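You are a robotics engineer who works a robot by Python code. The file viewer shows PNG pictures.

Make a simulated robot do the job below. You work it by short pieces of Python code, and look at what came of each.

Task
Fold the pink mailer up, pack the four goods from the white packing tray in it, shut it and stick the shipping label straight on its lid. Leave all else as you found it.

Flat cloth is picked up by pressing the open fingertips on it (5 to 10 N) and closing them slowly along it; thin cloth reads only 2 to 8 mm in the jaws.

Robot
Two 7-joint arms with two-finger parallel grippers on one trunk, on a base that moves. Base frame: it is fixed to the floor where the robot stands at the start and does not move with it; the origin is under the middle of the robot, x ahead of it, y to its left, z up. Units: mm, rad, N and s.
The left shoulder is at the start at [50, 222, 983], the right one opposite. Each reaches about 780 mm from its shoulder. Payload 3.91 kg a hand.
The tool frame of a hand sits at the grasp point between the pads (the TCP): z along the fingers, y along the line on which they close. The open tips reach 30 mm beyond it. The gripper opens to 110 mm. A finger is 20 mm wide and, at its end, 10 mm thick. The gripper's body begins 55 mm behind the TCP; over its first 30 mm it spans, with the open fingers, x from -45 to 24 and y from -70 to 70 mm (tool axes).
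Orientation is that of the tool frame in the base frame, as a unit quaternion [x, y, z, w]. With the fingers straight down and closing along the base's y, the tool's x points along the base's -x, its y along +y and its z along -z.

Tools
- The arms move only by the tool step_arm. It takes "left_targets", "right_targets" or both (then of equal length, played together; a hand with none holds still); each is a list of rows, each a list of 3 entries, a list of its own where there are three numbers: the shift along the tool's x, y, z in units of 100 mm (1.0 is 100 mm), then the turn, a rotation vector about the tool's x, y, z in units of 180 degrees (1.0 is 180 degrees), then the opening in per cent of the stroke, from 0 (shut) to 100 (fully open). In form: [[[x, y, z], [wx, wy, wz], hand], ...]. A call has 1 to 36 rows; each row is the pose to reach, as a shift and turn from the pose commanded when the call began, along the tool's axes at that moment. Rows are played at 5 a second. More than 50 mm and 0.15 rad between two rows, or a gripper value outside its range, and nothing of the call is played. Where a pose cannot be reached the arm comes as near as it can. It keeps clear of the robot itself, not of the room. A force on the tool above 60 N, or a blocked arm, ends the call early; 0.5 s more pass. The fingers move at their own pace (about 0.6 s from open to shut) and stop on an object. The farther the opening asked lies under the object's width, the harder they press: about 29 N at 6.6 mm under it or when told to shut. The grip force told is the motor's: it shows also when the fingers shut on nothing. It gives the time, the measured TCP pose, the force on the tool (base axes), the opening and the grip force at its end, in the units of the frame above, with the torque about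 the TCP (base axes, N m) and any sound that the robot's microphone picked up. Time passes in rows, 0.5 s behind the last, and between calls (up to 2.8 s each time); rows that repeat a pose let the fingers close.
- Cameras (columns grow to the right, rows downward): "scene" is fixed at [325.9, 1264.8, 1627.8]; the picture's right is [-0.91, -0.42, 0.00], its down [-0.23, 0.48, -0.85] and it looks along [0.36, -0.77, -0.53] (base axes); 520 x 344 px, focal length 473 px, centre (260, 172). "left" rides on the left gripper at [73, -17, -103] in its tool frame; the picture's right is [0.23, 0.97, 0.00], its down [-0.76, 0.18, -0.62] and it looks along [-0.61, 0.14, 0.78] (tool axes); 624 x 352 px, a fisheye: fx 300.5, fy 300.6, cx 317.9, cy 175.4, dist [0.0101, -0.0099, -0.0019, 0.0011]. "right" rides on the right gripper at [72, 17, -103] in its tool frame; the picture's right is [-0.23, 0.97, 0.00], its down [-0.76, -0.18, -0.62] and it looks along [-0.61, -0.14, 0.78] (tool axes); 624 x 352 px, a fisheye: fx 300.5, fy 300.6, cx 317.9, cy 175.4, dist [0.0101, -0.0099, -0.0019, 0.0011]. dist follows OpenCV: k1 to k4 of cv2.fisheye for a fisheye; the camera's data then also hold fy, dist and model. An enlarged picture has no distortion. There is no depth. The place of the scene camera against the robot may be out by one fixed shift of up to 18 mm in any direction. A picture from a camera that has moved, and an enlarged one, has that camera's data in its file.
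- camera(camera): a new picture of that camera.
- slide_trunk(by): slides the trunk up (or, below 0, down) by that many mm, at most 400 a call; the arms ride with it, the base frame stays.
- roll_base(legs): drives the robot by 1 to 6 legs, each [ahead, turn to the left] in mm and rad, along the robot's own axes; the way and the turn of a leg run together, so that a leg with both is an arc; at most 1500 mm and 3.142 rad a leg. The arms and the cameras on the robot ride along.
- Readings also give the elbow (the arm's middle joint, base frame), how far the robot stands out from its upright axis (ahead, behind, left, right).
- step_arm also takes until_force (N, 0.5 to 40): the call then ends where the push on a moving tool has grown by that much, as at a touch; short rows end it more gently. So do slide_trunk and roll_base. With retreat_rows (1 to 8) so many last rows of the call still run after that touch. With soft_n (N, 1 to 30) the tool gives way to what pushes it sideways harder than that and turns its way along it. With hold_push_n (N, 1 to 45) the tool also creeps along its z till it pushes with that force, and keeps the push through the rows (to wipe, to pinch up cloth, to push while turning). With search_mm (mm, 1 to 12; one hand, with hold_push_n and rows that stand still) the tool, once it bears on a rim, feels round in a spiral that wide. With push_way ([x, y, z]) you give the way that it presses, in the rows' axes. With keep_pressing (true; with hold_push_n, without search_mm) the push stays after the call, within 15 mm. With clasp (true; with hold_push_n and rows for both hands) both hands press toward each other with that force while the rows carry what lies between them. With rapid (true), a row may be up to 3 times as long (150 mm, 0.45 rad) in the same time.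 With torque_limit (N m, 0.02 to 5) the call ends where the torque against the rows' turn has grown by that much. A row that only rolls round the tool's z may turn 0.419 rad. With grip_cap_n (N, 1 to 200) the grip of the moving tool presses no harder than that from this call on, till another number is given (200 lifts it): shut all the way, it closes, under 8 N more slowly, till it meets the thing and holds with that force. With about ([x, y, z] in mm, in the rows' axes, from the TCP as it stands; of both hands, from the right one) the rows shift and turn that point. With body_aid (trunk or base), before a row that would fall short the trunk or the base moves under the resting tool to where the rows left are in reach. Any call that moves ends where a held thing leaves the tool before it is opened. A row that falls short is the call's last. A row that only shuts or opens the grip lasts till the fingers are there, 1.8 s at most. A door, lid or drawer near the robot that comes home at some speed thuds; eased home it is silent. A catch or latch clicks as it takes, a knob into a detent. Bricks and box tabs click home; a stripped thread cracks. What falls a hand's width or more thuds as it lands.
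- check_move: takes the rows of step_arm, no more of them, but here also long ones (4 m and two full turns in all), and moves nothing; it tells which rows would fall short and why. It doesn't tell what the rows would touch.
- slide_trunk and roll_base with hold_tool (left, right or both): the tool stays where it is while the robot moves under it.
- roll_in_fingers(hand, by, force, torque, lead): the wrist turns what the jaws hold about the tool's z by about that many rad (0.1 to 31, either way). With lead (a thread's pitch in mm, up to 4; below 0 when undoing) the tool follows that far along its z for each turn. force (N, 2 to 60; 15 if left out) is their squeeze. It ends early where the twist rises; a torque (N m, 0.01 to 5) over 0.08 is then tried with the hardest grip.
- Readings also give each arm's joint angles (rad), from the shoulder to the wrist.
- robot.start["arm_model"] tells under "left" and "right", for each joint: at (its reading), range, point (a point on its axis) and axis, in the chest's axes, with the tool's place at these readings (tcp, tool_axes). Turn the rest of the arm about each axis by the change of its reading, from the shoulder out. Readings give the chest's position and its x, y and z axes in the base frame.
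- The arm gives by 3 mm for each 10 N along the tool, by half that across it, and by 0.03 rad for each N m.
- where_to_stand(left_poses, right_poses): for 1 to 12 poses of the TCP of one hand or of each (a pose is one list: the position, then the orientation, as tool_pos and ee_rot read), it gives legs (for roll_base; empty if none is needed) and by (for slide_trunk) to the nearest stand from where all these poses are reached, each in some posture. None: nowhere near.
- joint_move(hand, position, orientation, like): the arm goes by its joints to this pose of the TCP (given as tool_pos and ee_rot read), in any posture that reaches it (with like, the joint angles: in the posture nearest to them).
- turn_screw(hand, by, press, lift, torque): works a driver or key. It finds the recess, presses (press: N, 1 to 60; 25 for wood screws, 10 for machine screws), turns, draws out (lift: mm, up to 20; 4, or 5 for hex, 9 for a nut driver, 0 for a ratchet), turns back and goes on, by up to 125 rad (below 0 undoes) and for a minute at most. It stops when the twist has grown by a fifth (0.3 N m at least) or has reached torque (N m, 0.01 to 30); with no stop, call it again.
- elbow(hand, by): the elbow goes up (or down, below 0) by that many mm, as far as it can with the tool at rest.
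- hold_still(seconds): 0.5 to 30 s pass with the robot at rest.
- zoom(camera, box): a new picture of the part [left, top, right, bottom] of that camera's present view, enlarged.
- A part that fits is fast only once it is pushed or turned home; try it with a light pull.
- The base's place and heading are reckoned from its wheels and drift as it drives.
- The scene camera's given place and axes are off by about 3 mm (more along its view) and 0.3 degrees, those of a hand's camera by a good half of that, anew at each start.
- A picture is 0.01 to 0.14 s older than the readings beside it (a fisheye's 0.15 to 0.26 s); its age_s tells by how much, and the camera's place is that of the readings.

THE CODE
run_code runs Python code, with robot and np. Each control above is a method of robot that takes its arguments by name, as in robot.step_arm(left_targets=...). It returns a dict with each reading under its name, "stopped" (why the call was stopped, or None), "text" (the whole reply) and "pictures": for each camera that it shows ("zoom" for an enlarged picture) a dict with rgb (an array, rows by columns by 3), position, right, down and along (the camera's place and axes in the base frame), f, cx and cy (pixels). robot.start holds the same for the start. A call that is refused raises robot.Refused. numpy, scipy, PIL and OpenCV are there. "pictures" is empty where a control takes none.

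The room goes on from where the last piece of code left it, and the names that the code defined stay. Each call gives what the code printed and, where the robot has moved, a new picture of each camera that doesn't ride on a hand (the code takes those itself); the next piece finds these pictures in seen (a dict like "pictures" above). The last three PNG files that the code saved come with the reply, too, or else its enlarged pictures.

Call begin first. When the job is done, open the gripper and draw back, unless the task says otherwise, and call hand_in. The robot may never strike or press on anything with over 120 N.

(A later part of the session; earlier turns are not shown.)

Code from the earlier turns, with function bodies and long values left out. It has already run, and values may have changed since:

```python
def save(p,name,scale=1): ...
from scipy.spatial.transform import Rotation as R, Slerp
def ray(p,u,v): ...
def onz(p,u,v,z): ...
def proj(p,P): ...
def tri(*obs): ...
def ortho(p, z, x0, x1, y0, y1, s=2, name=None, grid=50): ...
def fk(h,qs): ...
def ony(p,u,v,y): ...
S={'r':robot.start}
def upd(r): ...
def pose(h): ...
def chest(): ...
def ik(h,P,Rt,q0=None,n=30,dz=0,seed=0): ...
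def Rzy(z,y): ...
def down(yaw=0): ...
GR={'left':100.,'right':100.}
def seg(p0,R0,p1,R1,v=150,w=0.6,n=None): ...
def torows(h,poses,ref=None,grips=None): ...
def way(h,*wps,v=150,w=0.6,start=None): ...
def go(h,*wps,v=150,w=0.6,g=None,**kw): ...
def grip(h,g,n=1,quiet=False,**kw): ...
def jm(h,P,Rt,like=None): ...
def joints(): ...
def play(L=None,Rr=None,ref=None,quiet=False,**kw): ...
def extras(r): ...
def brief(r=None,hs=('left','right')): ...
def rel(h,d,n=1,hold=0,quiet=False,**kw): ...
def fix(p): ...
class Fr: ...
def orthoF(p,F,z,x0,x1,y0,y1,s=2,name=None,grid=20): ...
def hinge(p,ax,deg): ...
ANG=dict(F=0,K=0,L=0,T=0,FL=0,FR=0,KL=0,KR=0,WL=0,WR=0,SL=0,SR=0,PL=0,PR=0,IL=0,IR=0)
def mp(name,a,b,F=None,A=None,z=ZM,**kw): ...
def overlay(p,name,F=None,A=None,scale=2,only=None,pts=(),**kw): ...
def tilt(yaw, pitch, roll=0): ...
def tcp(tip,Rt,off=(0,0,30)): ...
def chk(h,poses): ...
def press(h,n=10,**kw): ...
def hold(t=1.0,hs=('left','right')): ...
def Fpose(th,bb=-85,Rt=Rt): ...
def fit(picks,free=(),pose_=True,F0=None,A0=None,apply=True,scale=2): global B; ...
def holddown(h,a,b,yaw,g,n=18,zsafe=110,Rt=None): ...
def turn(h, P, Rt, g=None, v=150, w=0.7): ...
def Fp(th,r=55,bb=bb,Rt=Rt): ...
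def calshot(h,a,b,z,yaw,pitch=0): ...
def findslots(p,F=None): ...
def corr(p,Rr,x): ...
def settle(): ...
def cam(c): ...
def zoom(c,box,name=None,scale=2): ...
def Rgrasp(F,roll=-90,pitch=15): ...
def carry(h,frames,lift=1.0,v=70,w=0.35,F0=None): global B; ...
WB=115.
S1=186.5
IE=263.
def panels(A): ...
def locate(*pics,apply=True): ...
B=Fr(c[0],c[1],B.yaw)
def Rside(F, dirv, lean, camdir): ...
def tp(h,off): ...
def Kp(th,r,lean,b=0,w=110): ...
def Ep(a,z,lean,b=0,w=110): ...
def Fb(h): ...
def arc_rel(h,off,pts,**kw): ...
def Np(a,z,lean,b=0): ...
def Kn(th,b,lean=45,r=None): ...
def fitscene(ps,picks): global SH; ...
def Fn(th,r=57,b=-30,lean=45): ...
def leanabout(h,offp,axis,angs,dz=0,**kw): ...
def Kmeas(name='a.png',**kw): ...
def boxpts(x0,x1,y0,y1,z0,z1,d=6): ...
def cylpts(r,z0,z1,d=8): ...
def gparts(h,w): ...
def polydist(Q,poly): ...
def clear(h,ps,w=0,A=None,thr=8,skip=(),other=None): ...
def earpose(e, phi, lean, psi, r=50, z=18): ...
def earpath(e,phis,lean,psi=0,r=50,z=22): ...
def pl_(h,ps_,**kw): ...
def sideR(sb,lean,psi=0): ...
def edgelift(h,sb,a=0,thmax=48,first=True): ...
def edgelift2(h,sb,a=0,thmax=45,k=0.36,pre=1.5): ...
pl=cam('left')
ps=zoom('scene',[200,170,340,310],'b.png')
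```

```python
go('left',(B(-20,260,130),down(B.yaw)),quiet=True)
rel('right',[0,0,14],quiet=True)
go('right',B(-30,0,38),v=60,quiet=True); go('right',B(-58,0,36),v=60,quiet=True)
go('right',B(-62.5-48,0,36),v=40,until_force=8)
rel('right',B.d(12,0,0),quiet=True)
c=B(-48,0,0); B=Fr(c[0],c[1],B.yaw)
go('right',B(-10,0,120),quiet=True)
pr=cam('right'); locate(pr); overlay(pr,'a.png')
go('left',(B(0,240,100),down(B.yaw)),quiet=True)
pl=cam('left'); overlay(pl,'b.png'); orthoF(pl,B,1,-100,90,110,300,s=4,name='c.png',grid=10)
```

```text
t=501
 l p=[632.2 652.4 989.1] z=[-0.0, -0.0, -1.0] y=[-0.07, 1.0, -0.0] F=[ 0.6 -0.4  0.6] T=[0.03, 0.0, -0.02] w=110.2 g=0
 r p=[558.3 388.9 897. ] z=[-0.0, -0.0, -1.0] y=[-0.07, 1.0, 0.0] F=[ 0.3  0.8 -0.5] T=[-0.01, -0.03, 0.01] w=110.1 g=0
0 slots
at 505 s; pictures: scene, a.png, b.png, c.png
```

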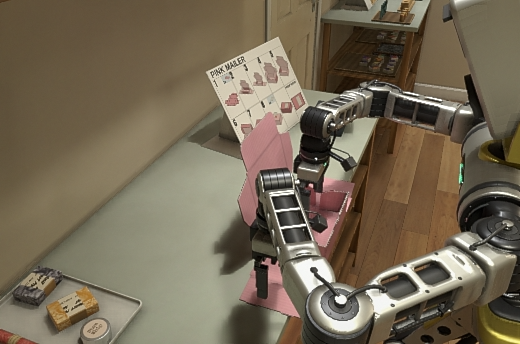

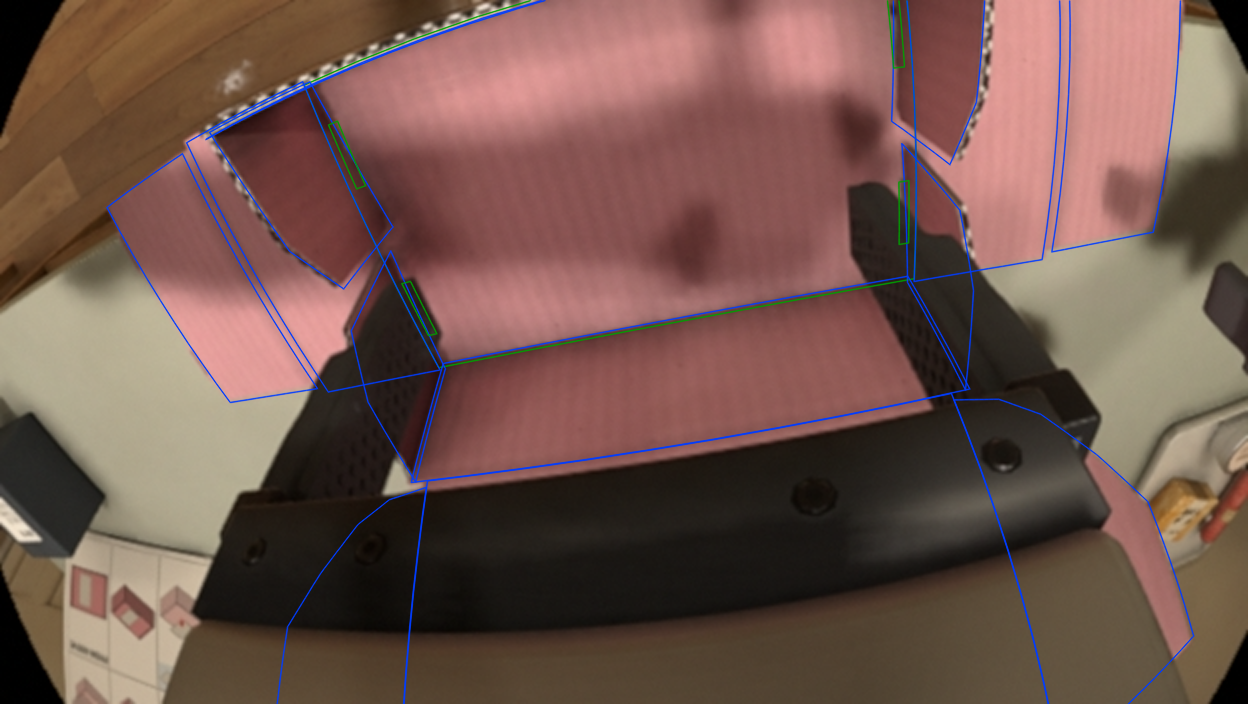

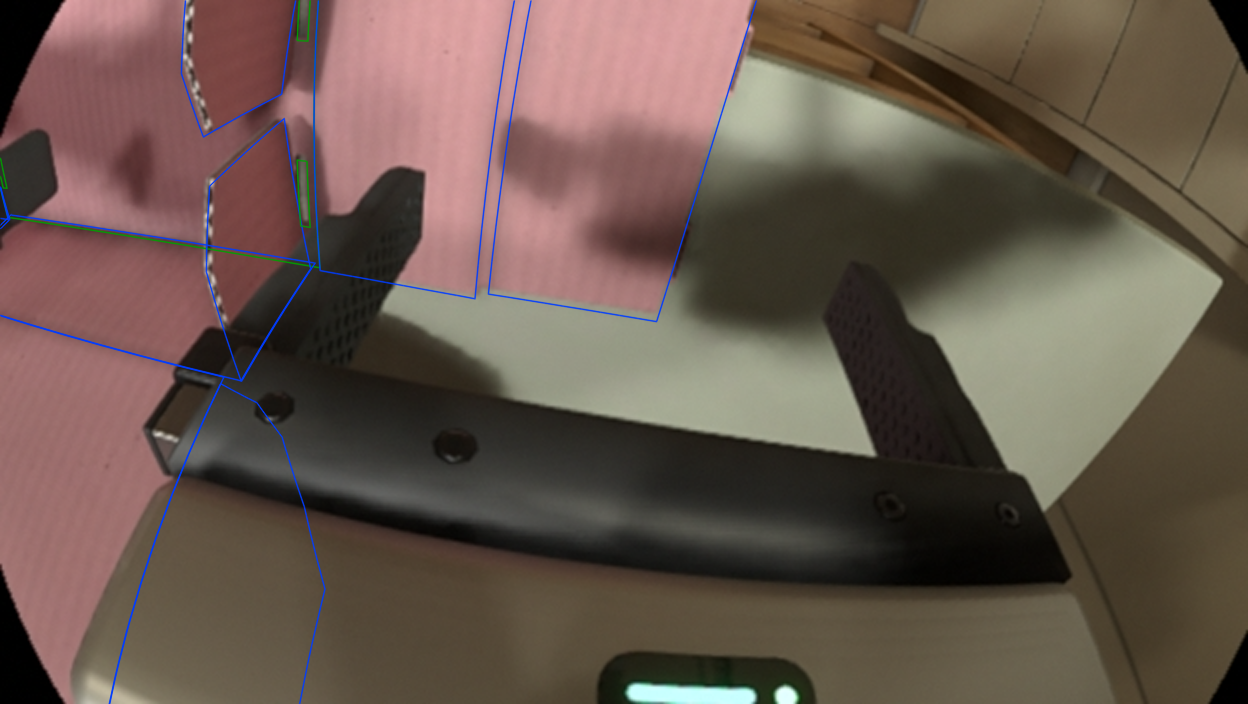

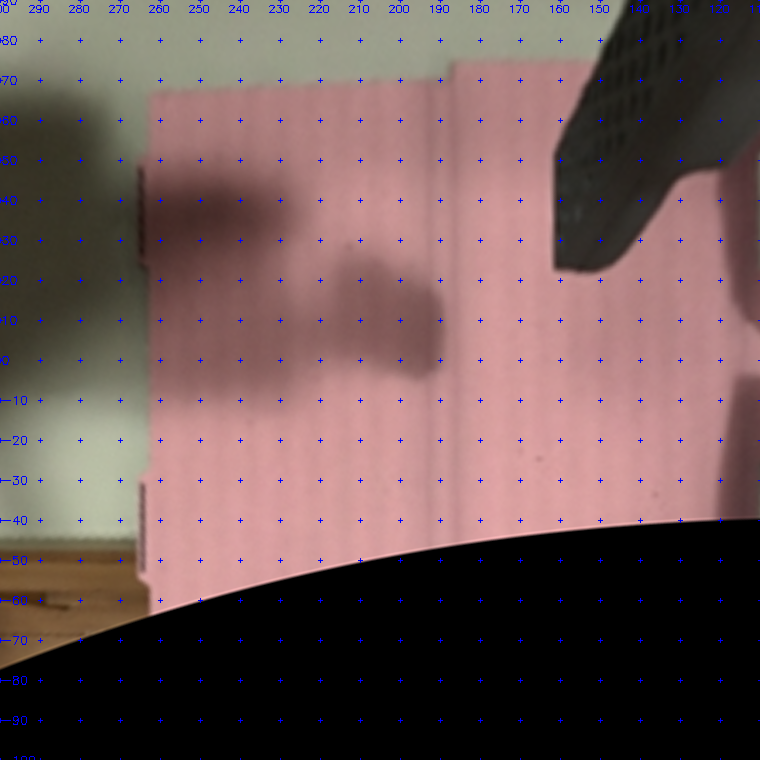

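```python
c=B(-1.2,0,0); B=Fr(c[0],c[1],B.yaw); ANG.update(KR=93,SL=0,PL=0,IL=0)
holddown('right',8,-50,0,55,n=22,zsafe=100)
def Sn(sb,b,z,lean,a=0,w=0,psi=0):
    # pose from the back corner of the inner fingertip
    Rt=sideR(sb,lean,psi); return (tcp(B(a,sb*b,z),Rt,(0,-sb*(w/2+9),28.5)),Rt)
def Sarc(sb,th,r,lean,a): t=np.radians(th); return Sn(sb,WB+r*np.cos(t),1.3+r*np.sin(t),lean,a)
path1=[Sarc(1,t,np.interp(t,[0,15,40,90],[135,131,120,112]),50,np.interp(t,[0,10,45],[-62,-62,0])) for t in np.arange(0,88,3.)]
GR['left']=0
chk('left',[Sn(1,290,60,50,-62),Sn(1,285,-6,50,-62),Sn(1,250,-8,50,-62)]+path1[::4])
print(clear('left',Sn(1,250,-8,50,-62)))
go('left',Sn(1,290,60,50,-62),quiet=True); go('left',Sn(1,283,-7,50,-62),v=60,until_force=6,quiet=True)
go('left',Sn(1,251,-7,50,-62),v=40,quiet=True); print(Fb('left'))
pl_('left',path1[:11],quiet=True); print(Fb('left'))
pl=cam('left'); overlay(pl,'a.png',A=dict(ANG,SL=24,PL=8,IL=8)); ps=zoom('scene',[200,180,340,320],'b.png')
```

```text
>> ["stopped in row 6 (right hand): the force on the tool changed by as much as was asked; the commanded pose now lies on the row's line, as far along as the tool got"]
t=510
 r p=[632.  342.5 892.8] z=[0.01, 0.0, -1.0] y=[-0.07, 1.0, 0.0] F=[ 0.2 -1.7 21.4] T=[-0.23, 0.13, 0.02] w=60.6 g=0
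every row is in reach
{'f1/table': -23, 'f1/IL': 6, 'f2/table': -15, 'f2/IL': 0, 'body/table': -15}
  >> ["stopped in row 6 (left hand): the force on the tool changed by as much as was asked; the commanded pose now lies on the row's line, as far along as the tool got"]
[-3.6  8.7  4.9]
[-1.2  1.7 -0.3]
at 522 s; pictures: scene, a.png, b.png
```

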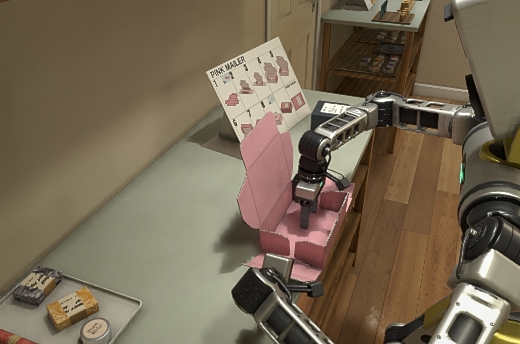

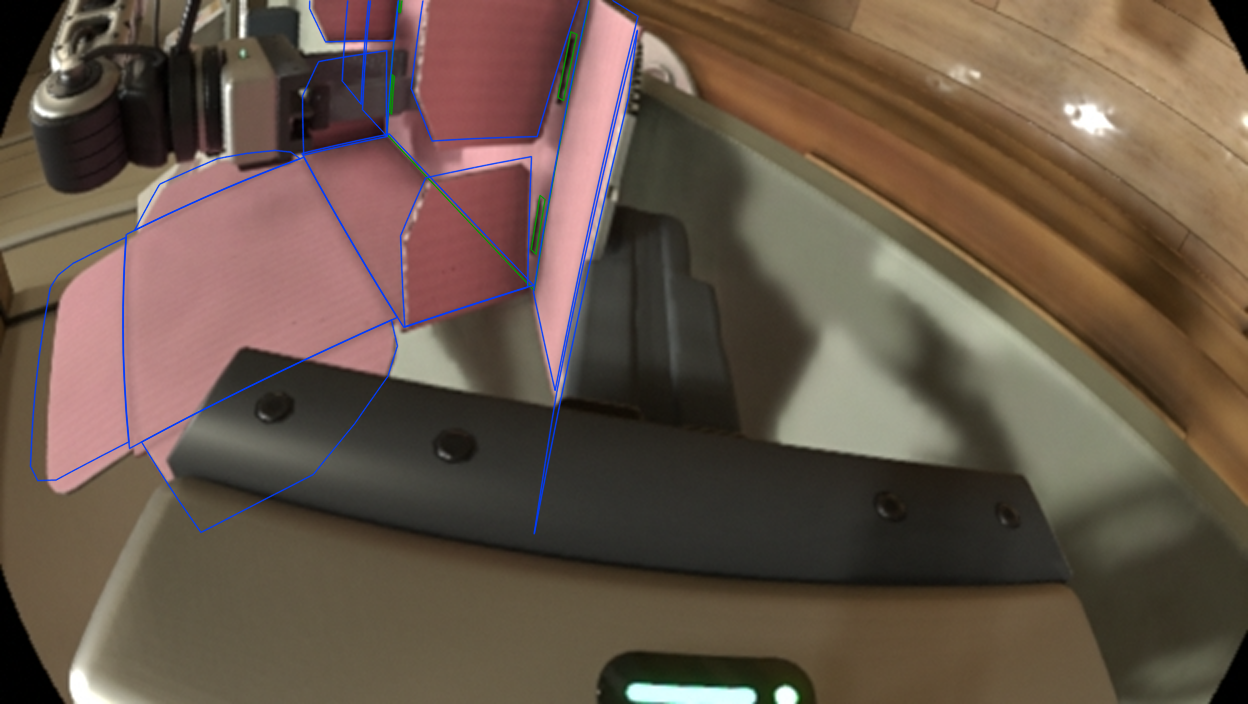

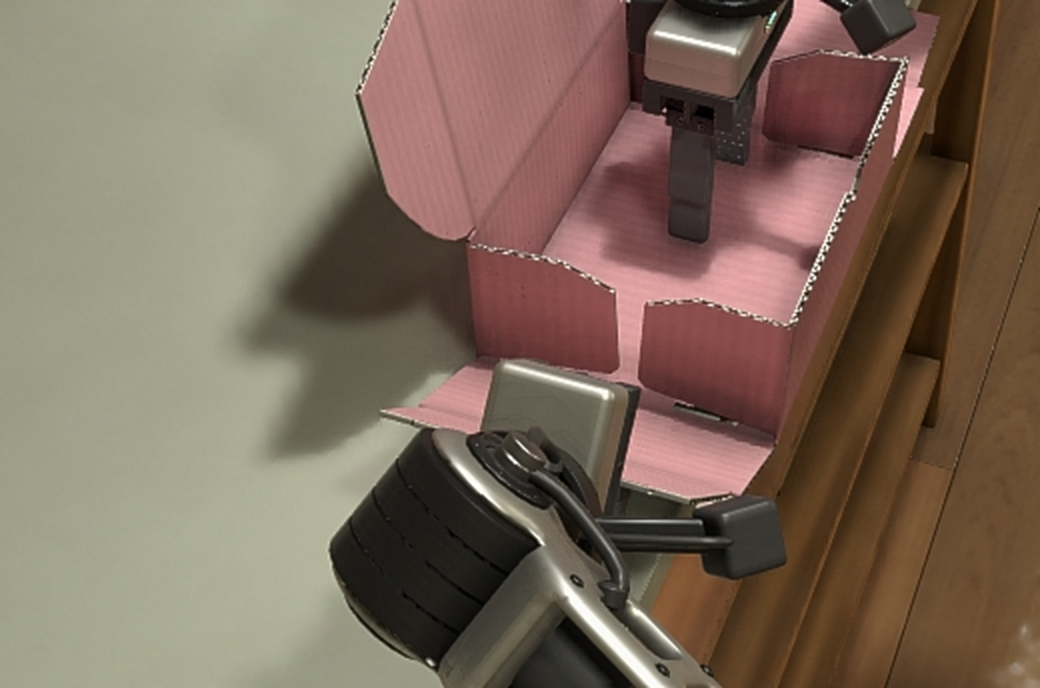

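```python
pl_('left',path1[11:22],quiet=True); print(Fb('left'))
pl=cam('left'); save(pl,'a.png',2)
pl_('left',path1[22:],quiet=True); print(Fb('left'),tp('left',(0,-9,28.5)))
pl=cam('left'); overlay(pl,'b.png',A=dict(ANG,SL=80,PL=12,IL=12)); ps=zoom('scene',[200,150,340,290],'c.png')
```

```text
[-0.2  2.1  0. ]
[0.5 1.2 1. ] [ -0.6 122.  114.3]
at 527 s; pictures: scene, a.png, b.png, c.png
```

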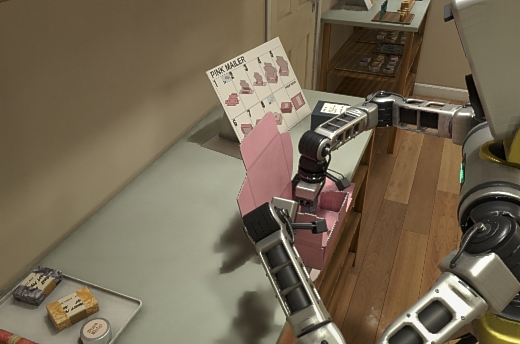

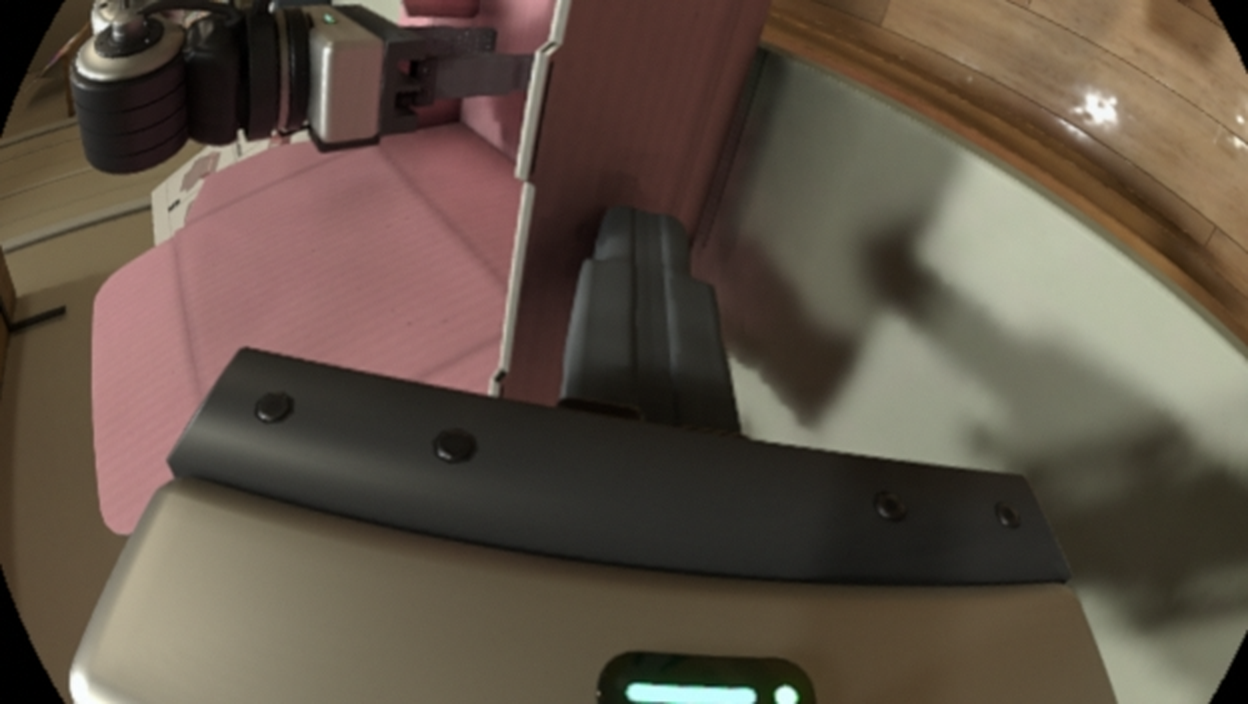

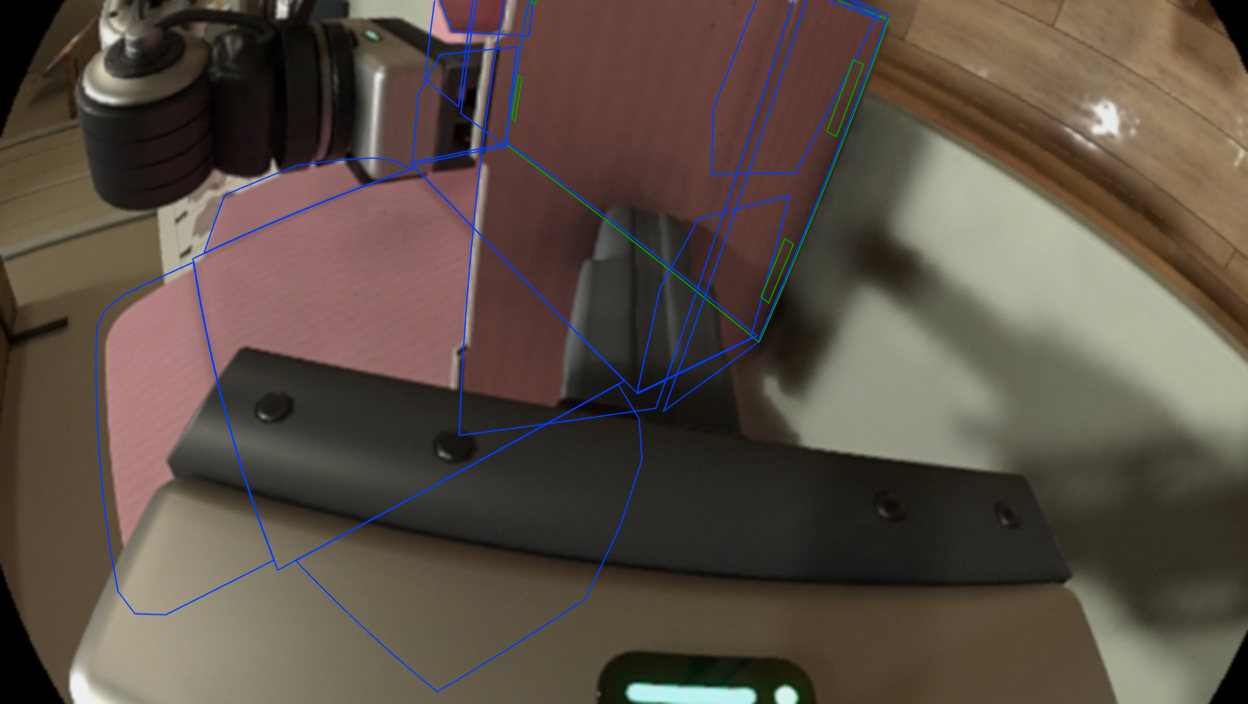

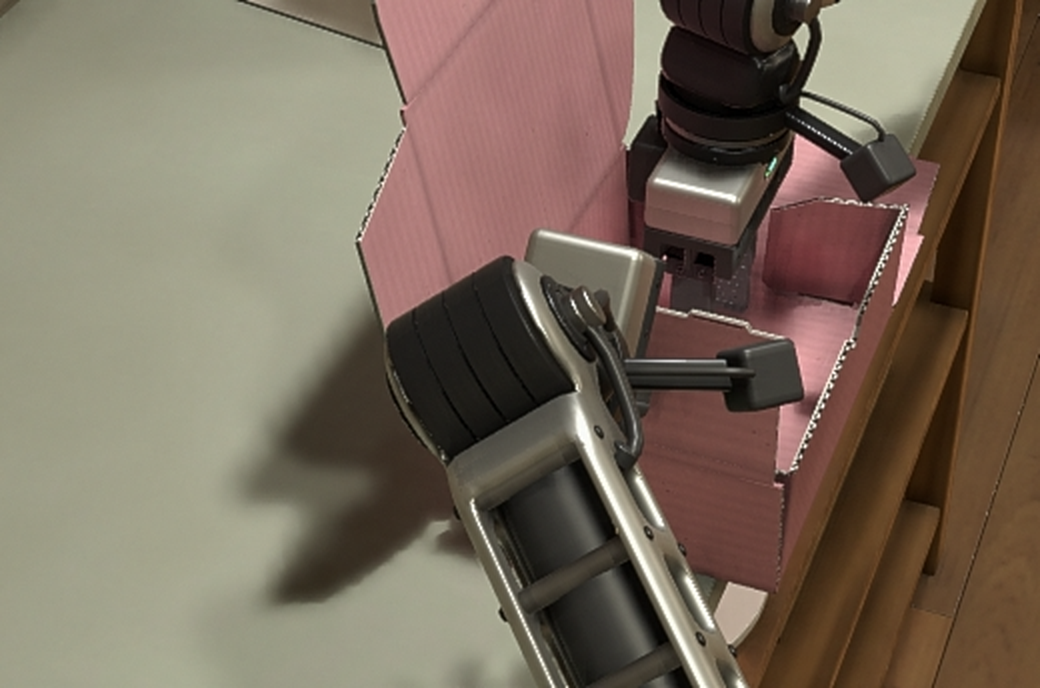

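```python
def rollpath(sb):
    out=[];gs=[];meta=[]
    for psi in np.arange(106,181,3.7):
        t=np.radians(psi); r=np.interp(psi,[104,130,180],[44,50,54])
        hb=np.interp(psi,[104,118,180],[122,113,110]); hz=np.interp(psi,[104,180],[77,75])
        b=hb+r*np.cos(t)+1.3*np.sin(t); z=hz+r*np.sin(t)-1.3*np.cos(t)
        lean=np.interp(psi,[106,165],[50,0]); w=np.interp(psi,[124,176],[0,77])
        out.append(Sn(sb,b,z,lean,0,w)); gs.append(w/1.1); meta.append((psi,w))
    return out,gs,meta
def Vp(sb,bi,bo,z,a=0):
    return (B(a,sb*(bi+bo)/2,z+30),down(B.yaw)),(bo-bi)/1.1
def playg(h,ps_,gs,**kw):
    r=upd(robot.step_arm(**{h+'_targets':torows(h,ps_,None,[float(np.clip(g,0,100)) for g in gs])},**kw)); extras(r); GR[h]=float(gs[-1]); return r
ps_,gs,meta=rollpath(1); hp=pose('right')
for i in range(0,len(ps_),4):
    psi,w=meta[i]; print(round(psi),round(w),clear('left',ps_[i],w,dict(ANG,SL=90,PL=(psi-90)/2,IL=(psi-90)/2),other=('right',hp,60)))
for bi,bo,z in ((65,142,75),(65,120,45),(75,118,24),(90,117,18),(108,117,18)):
    q_,g=Vp(1,bi,bo,z); print(clear('left',q_,bo-bi,skip=('SL','IL','FL','KL'),other=('right',hp,60)))
chk('left',ps_[::2]+[Vp(1,65,120,45)[0],Vp(1,75,118,24)[0],Vp(1,108,117,18)[0]])
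```

```text
106 0 {'f2/IL': 5}
121 0 {'f1/IL': 1, 'f2/IL': -1}
136 17 {'f1/IL': 7, 'f2/IL': -1}
150 39 {'f2/IL': -1}
165 61 {'f2/IL': -1}
180 77 {'f2/IL': 0, 'otherhand': 29}
{'otherhand': 29}
{'otherhand': 13}
{'otherhand': 8}
{'otherhand': 14}
{'otherhand': 23}
every row is in reach
at 527 s; pictures: scene
```

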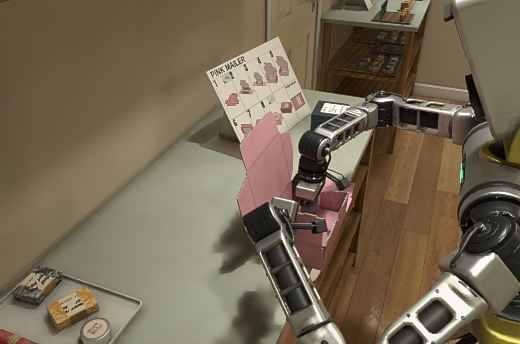

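```python
playg('left',ps_[:7],gs[:7]); print(Fb('left'))
playg('left',ps_[7:],gs[7:]); brief(); print(tp('left',(0,-38.5,30)))
pl=cam('left'); overlay(pl,'a.png',A=dict(ANG,SL=90,PL=45,IL=45)); pr=cam('right'); overlay(pr,'b.png',A=dict(ANG,SL=90,PL=45,IL=45))
ps=zoom('scene',[235,190,335,290],'c.png')
```

```text
[-0.   1.1  3.4]
t=532
 l p=[615.3 495.1 965.8] z=[0.0, 0.0, -1.0] y=[-0.07, 1.0, -0.0] F=[-0.3 -1.4  1.7] T=[-0.1, -0.01, 0.02] w=77.0 g=1
 r p=[633.5 342.  893.4] z=[0.01, 0.0, -1.0] y=[-0.06, 1.0, 0.0] F=[ 0.9 -3.7 21.2] T=[-0.2, 0.1, -0.08] w=60.9 g=0
[ 1.6 65.1 75.3]
at 533 s; pictures: scene, a.png, b.png, c.png
```

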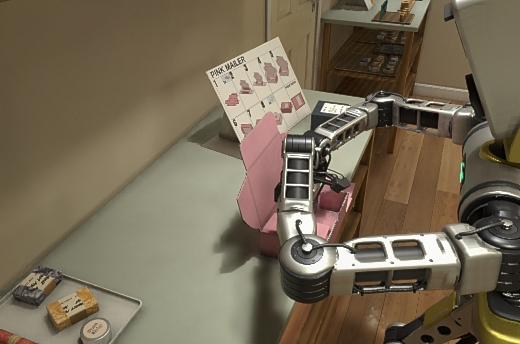

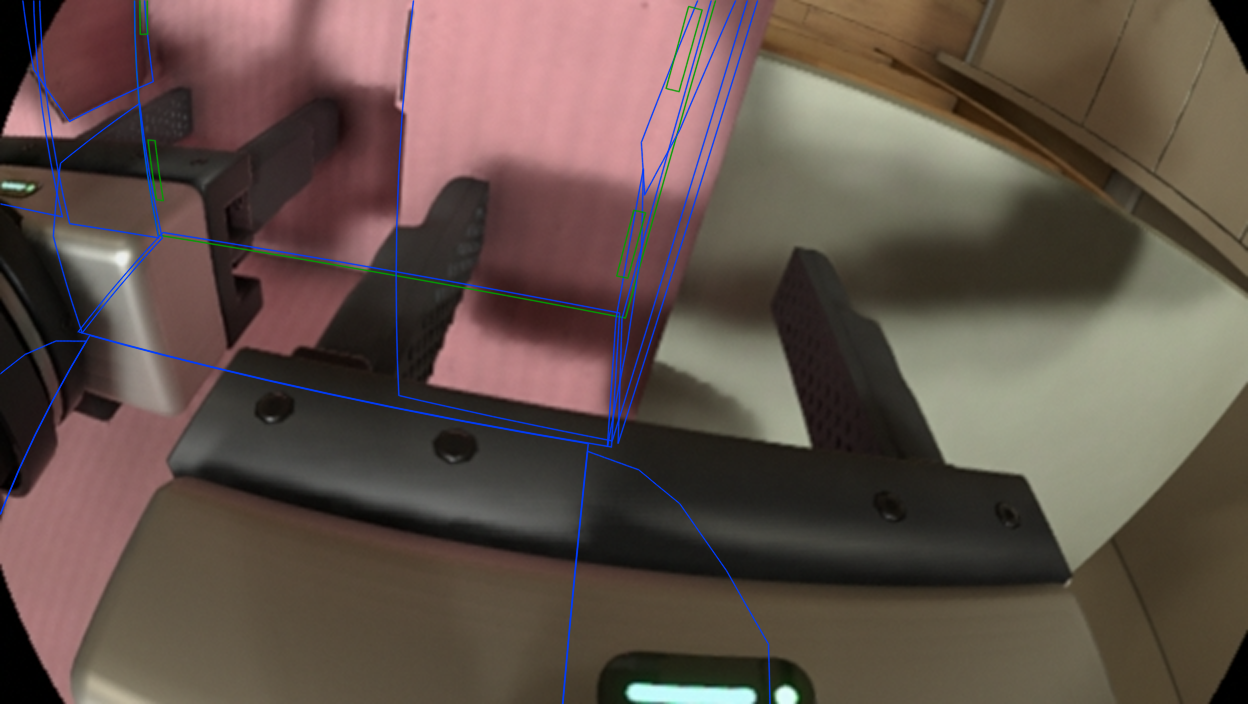

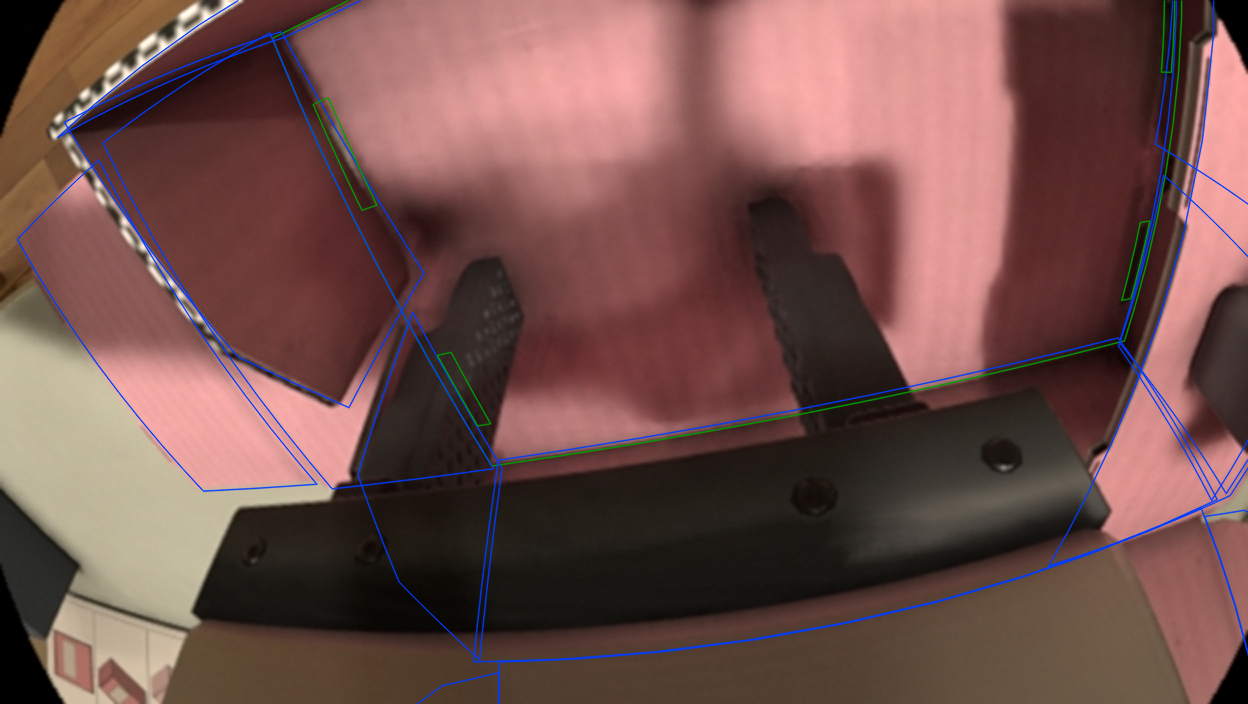

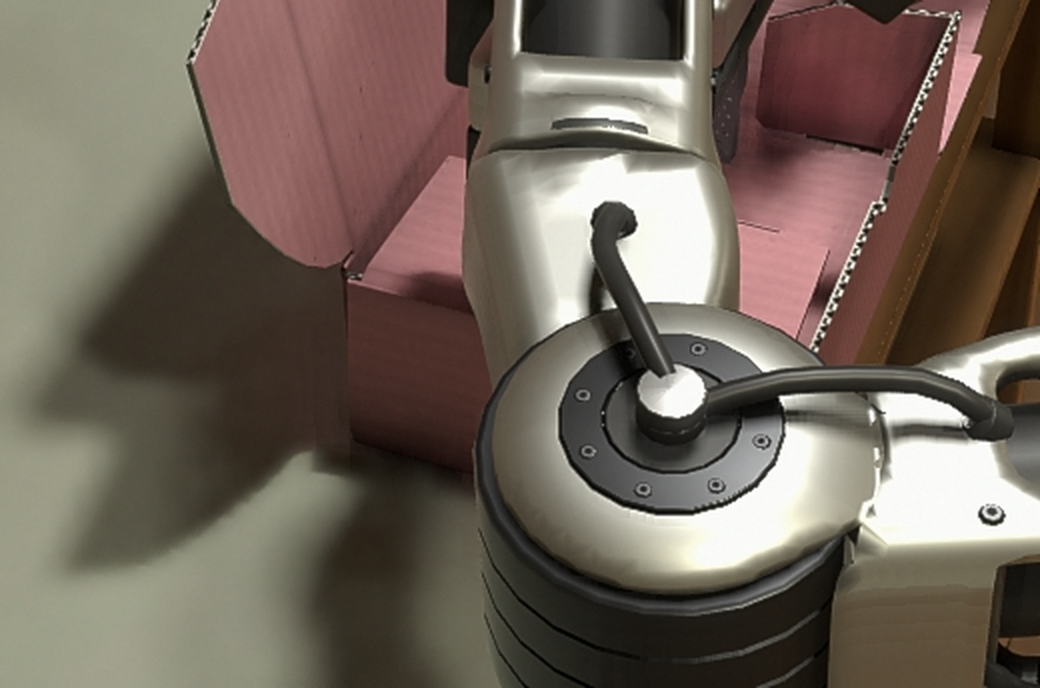

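```python
def vrun(h,sb,wps,a=0,**kw):
    o=[Vp(sb,*w_,a) for w_ in wps]; r=playg(h,[x[0] for x in o],[x[1] for x in o],**kw)
    w=S['r'][h+'_grip_width']; t=tp(h,(0,0,30)); print('pads b %.1f %.1f z %.1f'%(sb*t[1]-w/2,sb*t[1]+w/2,t[2]),Fb(h),'grip',S['r'][h+'_gripper_force']); return r
vrun('left',1,[(65,142,71),(65,142,67),(65,142,63),(65,137,59),(65,132,55),(66,128,51),(66,123,47),(67,120,43)])
if np.linalg.norm(Fb('left'))<15:
    vrun('left',1,[(67,120,39),(67,120,35),(71,120,31),(75,120,27),(75,120,24),(79,119,21)])
pl=cam('left'); overlay(pl,'a.png',A=dict(ANG,SL=90,PL=75,IL=75)); pr=cam('right'); overlay(pr,'b.png',A=dict(ANG,SL=90,PL=75,IL=75))
ps=zoom('scene',[235,190,335,290],'c.png')
```

```text
pads b 67.3 119.9 z 41.6 [-0.5 -0.5  2.5] grip 0.1
pads b 78.5 118.8 z 20.9 [-0.  -0.7  2. ] grip 0.4
at 537 s; pictures: scene, a.png, b.png, c.png
```

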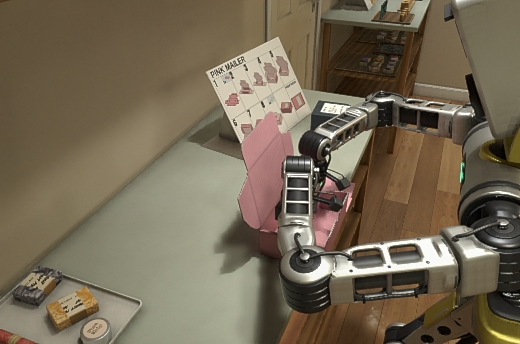

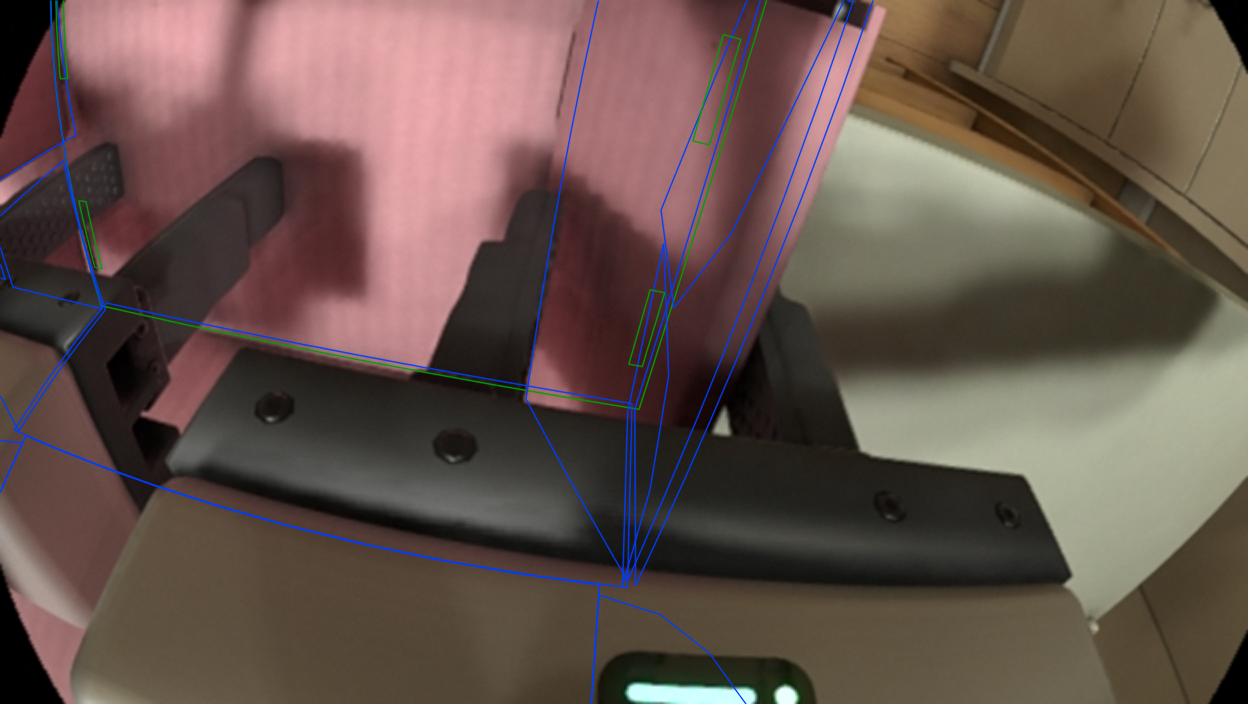

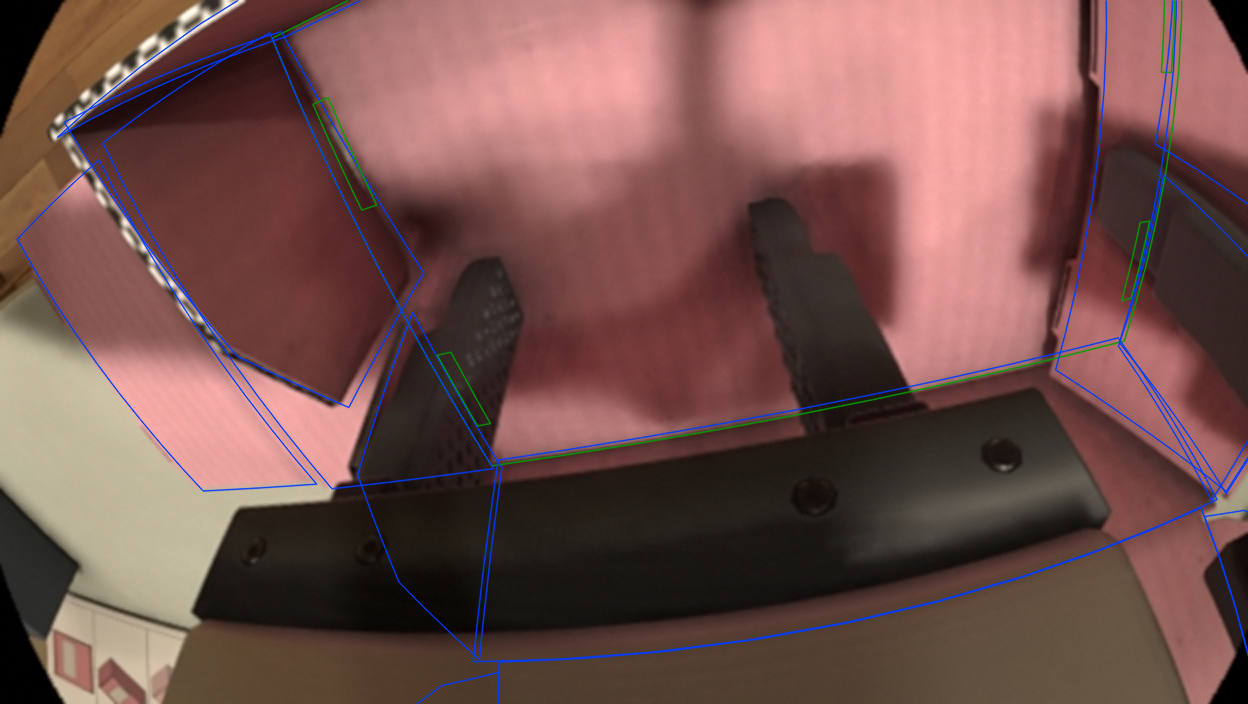

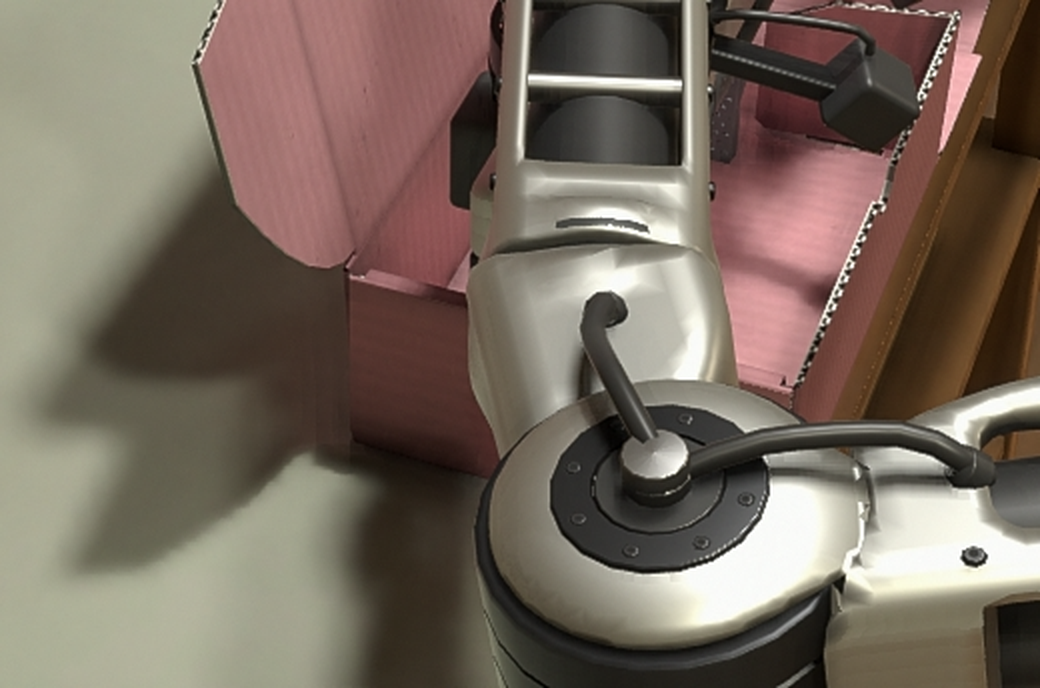

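```python
vrun('left',1,[(83,119,18),(87,119,16),(91,119,14),(95,119,13),(99,119,13)])
r=vrun('left',1,[(103,118.5,13),(107,118,13),(107,118,13)])
r=vrun('left',1,[(112.5,112.5,13)]*4); print(r['text'])
pl=cam('left'); save(pl,'a.png',2); pr=cam('right'); save(pr,'b.png',2)
```

```text
pads b 90.9 114.7 z 16.5 [ 2.7 -8.1  9.1] grip 20.3
pads b 100.4 118.2 z 18.4 [  3.7 -15.2  15.5] grip 20.1
  >> ['heard: click, click']
pads b 110.0 119.0 z 10.1 [  0.4 -13.5  12.9] grip 29.3
time_s: 539.6
left_tool_pos: [613.0, 505.3, 900.6]
left_ee_rot: [-0.032, 0.999, 0.008, -0.005]
left_contact_force: [1.3, -13.4, 12.9]
left_mean force: [0.57, -13.11, 12.7]
left_wrist_torque: [-0.63, -0.17, -0.02]
left_grip_width: 9.0
left_gripper_force: 29.3
left_joint angles: [1.372, 0.511, -1.447, 1.772, -1.73, 1.646, -1.899]
left_elbow: [487.8, 762.8, 1075.8]
right_tool_pos: [631.7, 342.6, 893.7]
right_ee_rot: [-0.031, 0.999, 0.002, 0.005]
right_contact_force: [0.4, 2.3, 22.2]
right_mean force: [0.34, 2.5, 21.76]
right_still pressing with: 22
right_wrist_torque: [-0.31, 0.09, -0.03]
right_grip_width: 60.0
right_gripper_force: 0.0
right_joint angles: [1.386, 0.483, -1.491, 1.735, -1.742, 1.587, -1.895]
right_elbow: [537.7, 66.6, 1078.9]
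left joints allow a turn about the tool's z of: [1.047, -4.887]
trunk travel left (down, up): [-369.0, 113.0]
robot x, y, heading: [194.4, 390.0, 0.062]
stands out: [475.0, 293.0, 410.0, 402.0]
chest position: [195.8, 388.6, 1128.5]
chest axes: [[0.9978, 0.0668, 0.0024], [-0.0668, 0.9978, 0.0008], [-0.0023, -0.0009, 1.0]]
heard: click, click
at 540 s; pictures: scene, a.png, b.png
```

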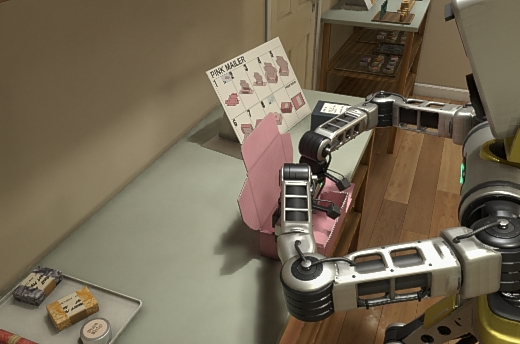

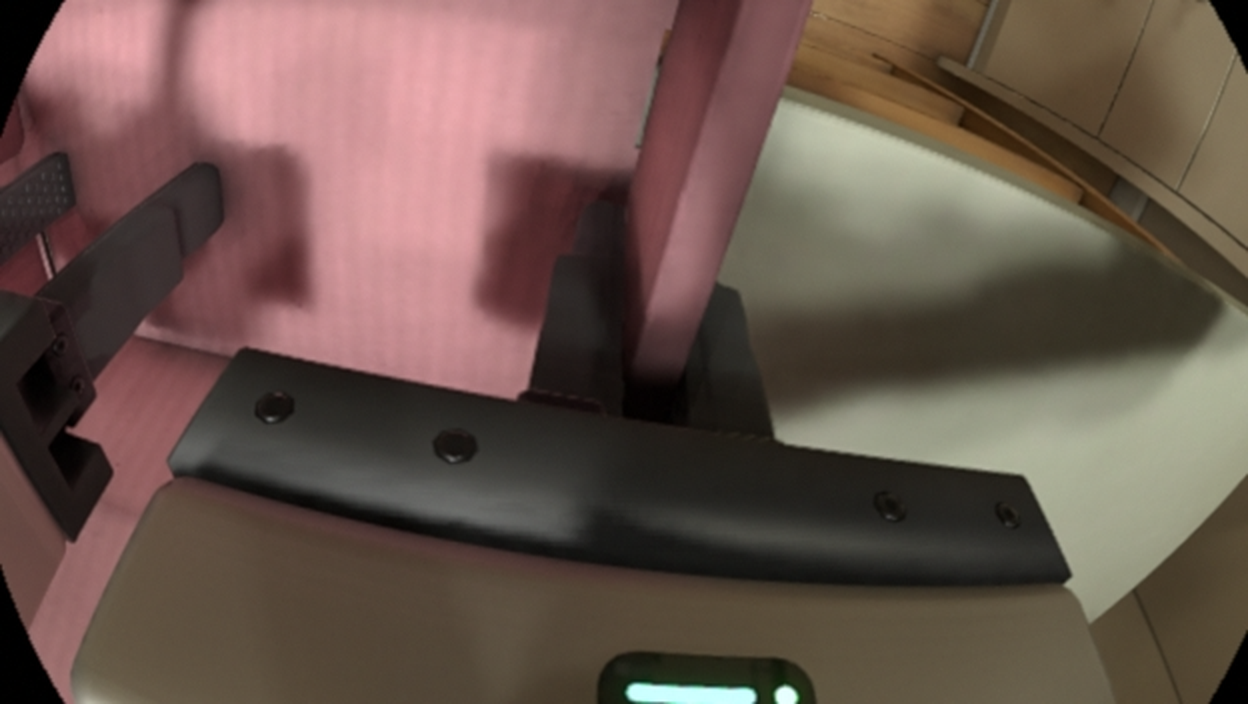

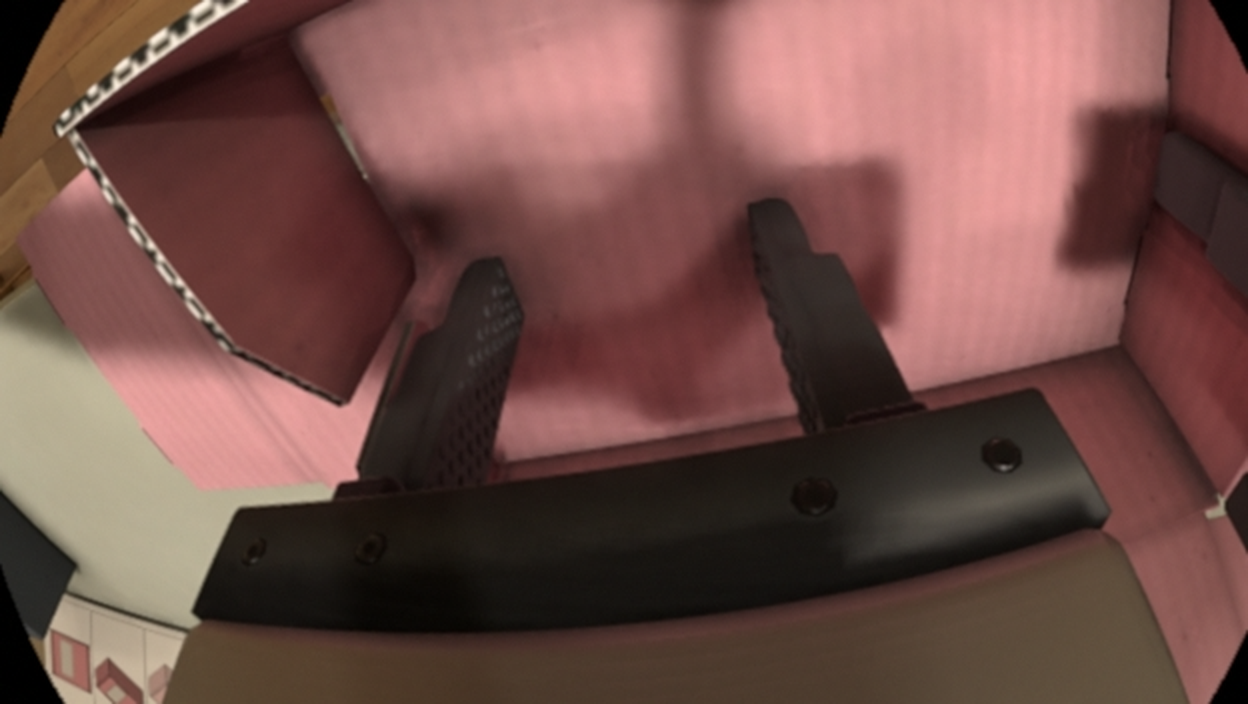

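```python
rel('left',B.d(0,-3.5,3),hold=1)
grip('left',32,n=2,quiet=True); rel('left',[0,0,100],n=5,quiet=True)
go('left',B(-5,90,150),g=100,quiet=True)
ANG.update(SL=90,PL=90,IL=90,FL=90,KL=90)
pl=cam('left'); overlay(pl,'a.png'); zoom('right',[500,0,624,200],'b.png'); brief()
```

```text
t=541
 l p=[613.  505.2 900.6] z=[-0.01, 0.02, -1.0] y=[-0.07, 1.0, 0.02] F=[ 1.8 -4.2  7.6] T=[-0.84, -0.18, -0.13] w=9.0 g=29
t=545
 l p=[ 608.5  478.4 1009.7] z=[-0.02, 0.04, -1.0] y=[-0.07, 1.0, 0.04] F=[ 0.8  0.2 -0.2] T=[-0.01, -0.01, -0.02] w=110.0 g=0
 r p=[631.5 343.5 893.1] z=[0.01, 0.0, -1.0] y=[-0.06, 1.0, 0.0] F=[-1.8  0.9 22.6] T=[-0.23, 0.13, -0.02] w=60.0 g=0
at 545 s; pictures: scene, a.png, b.png
```

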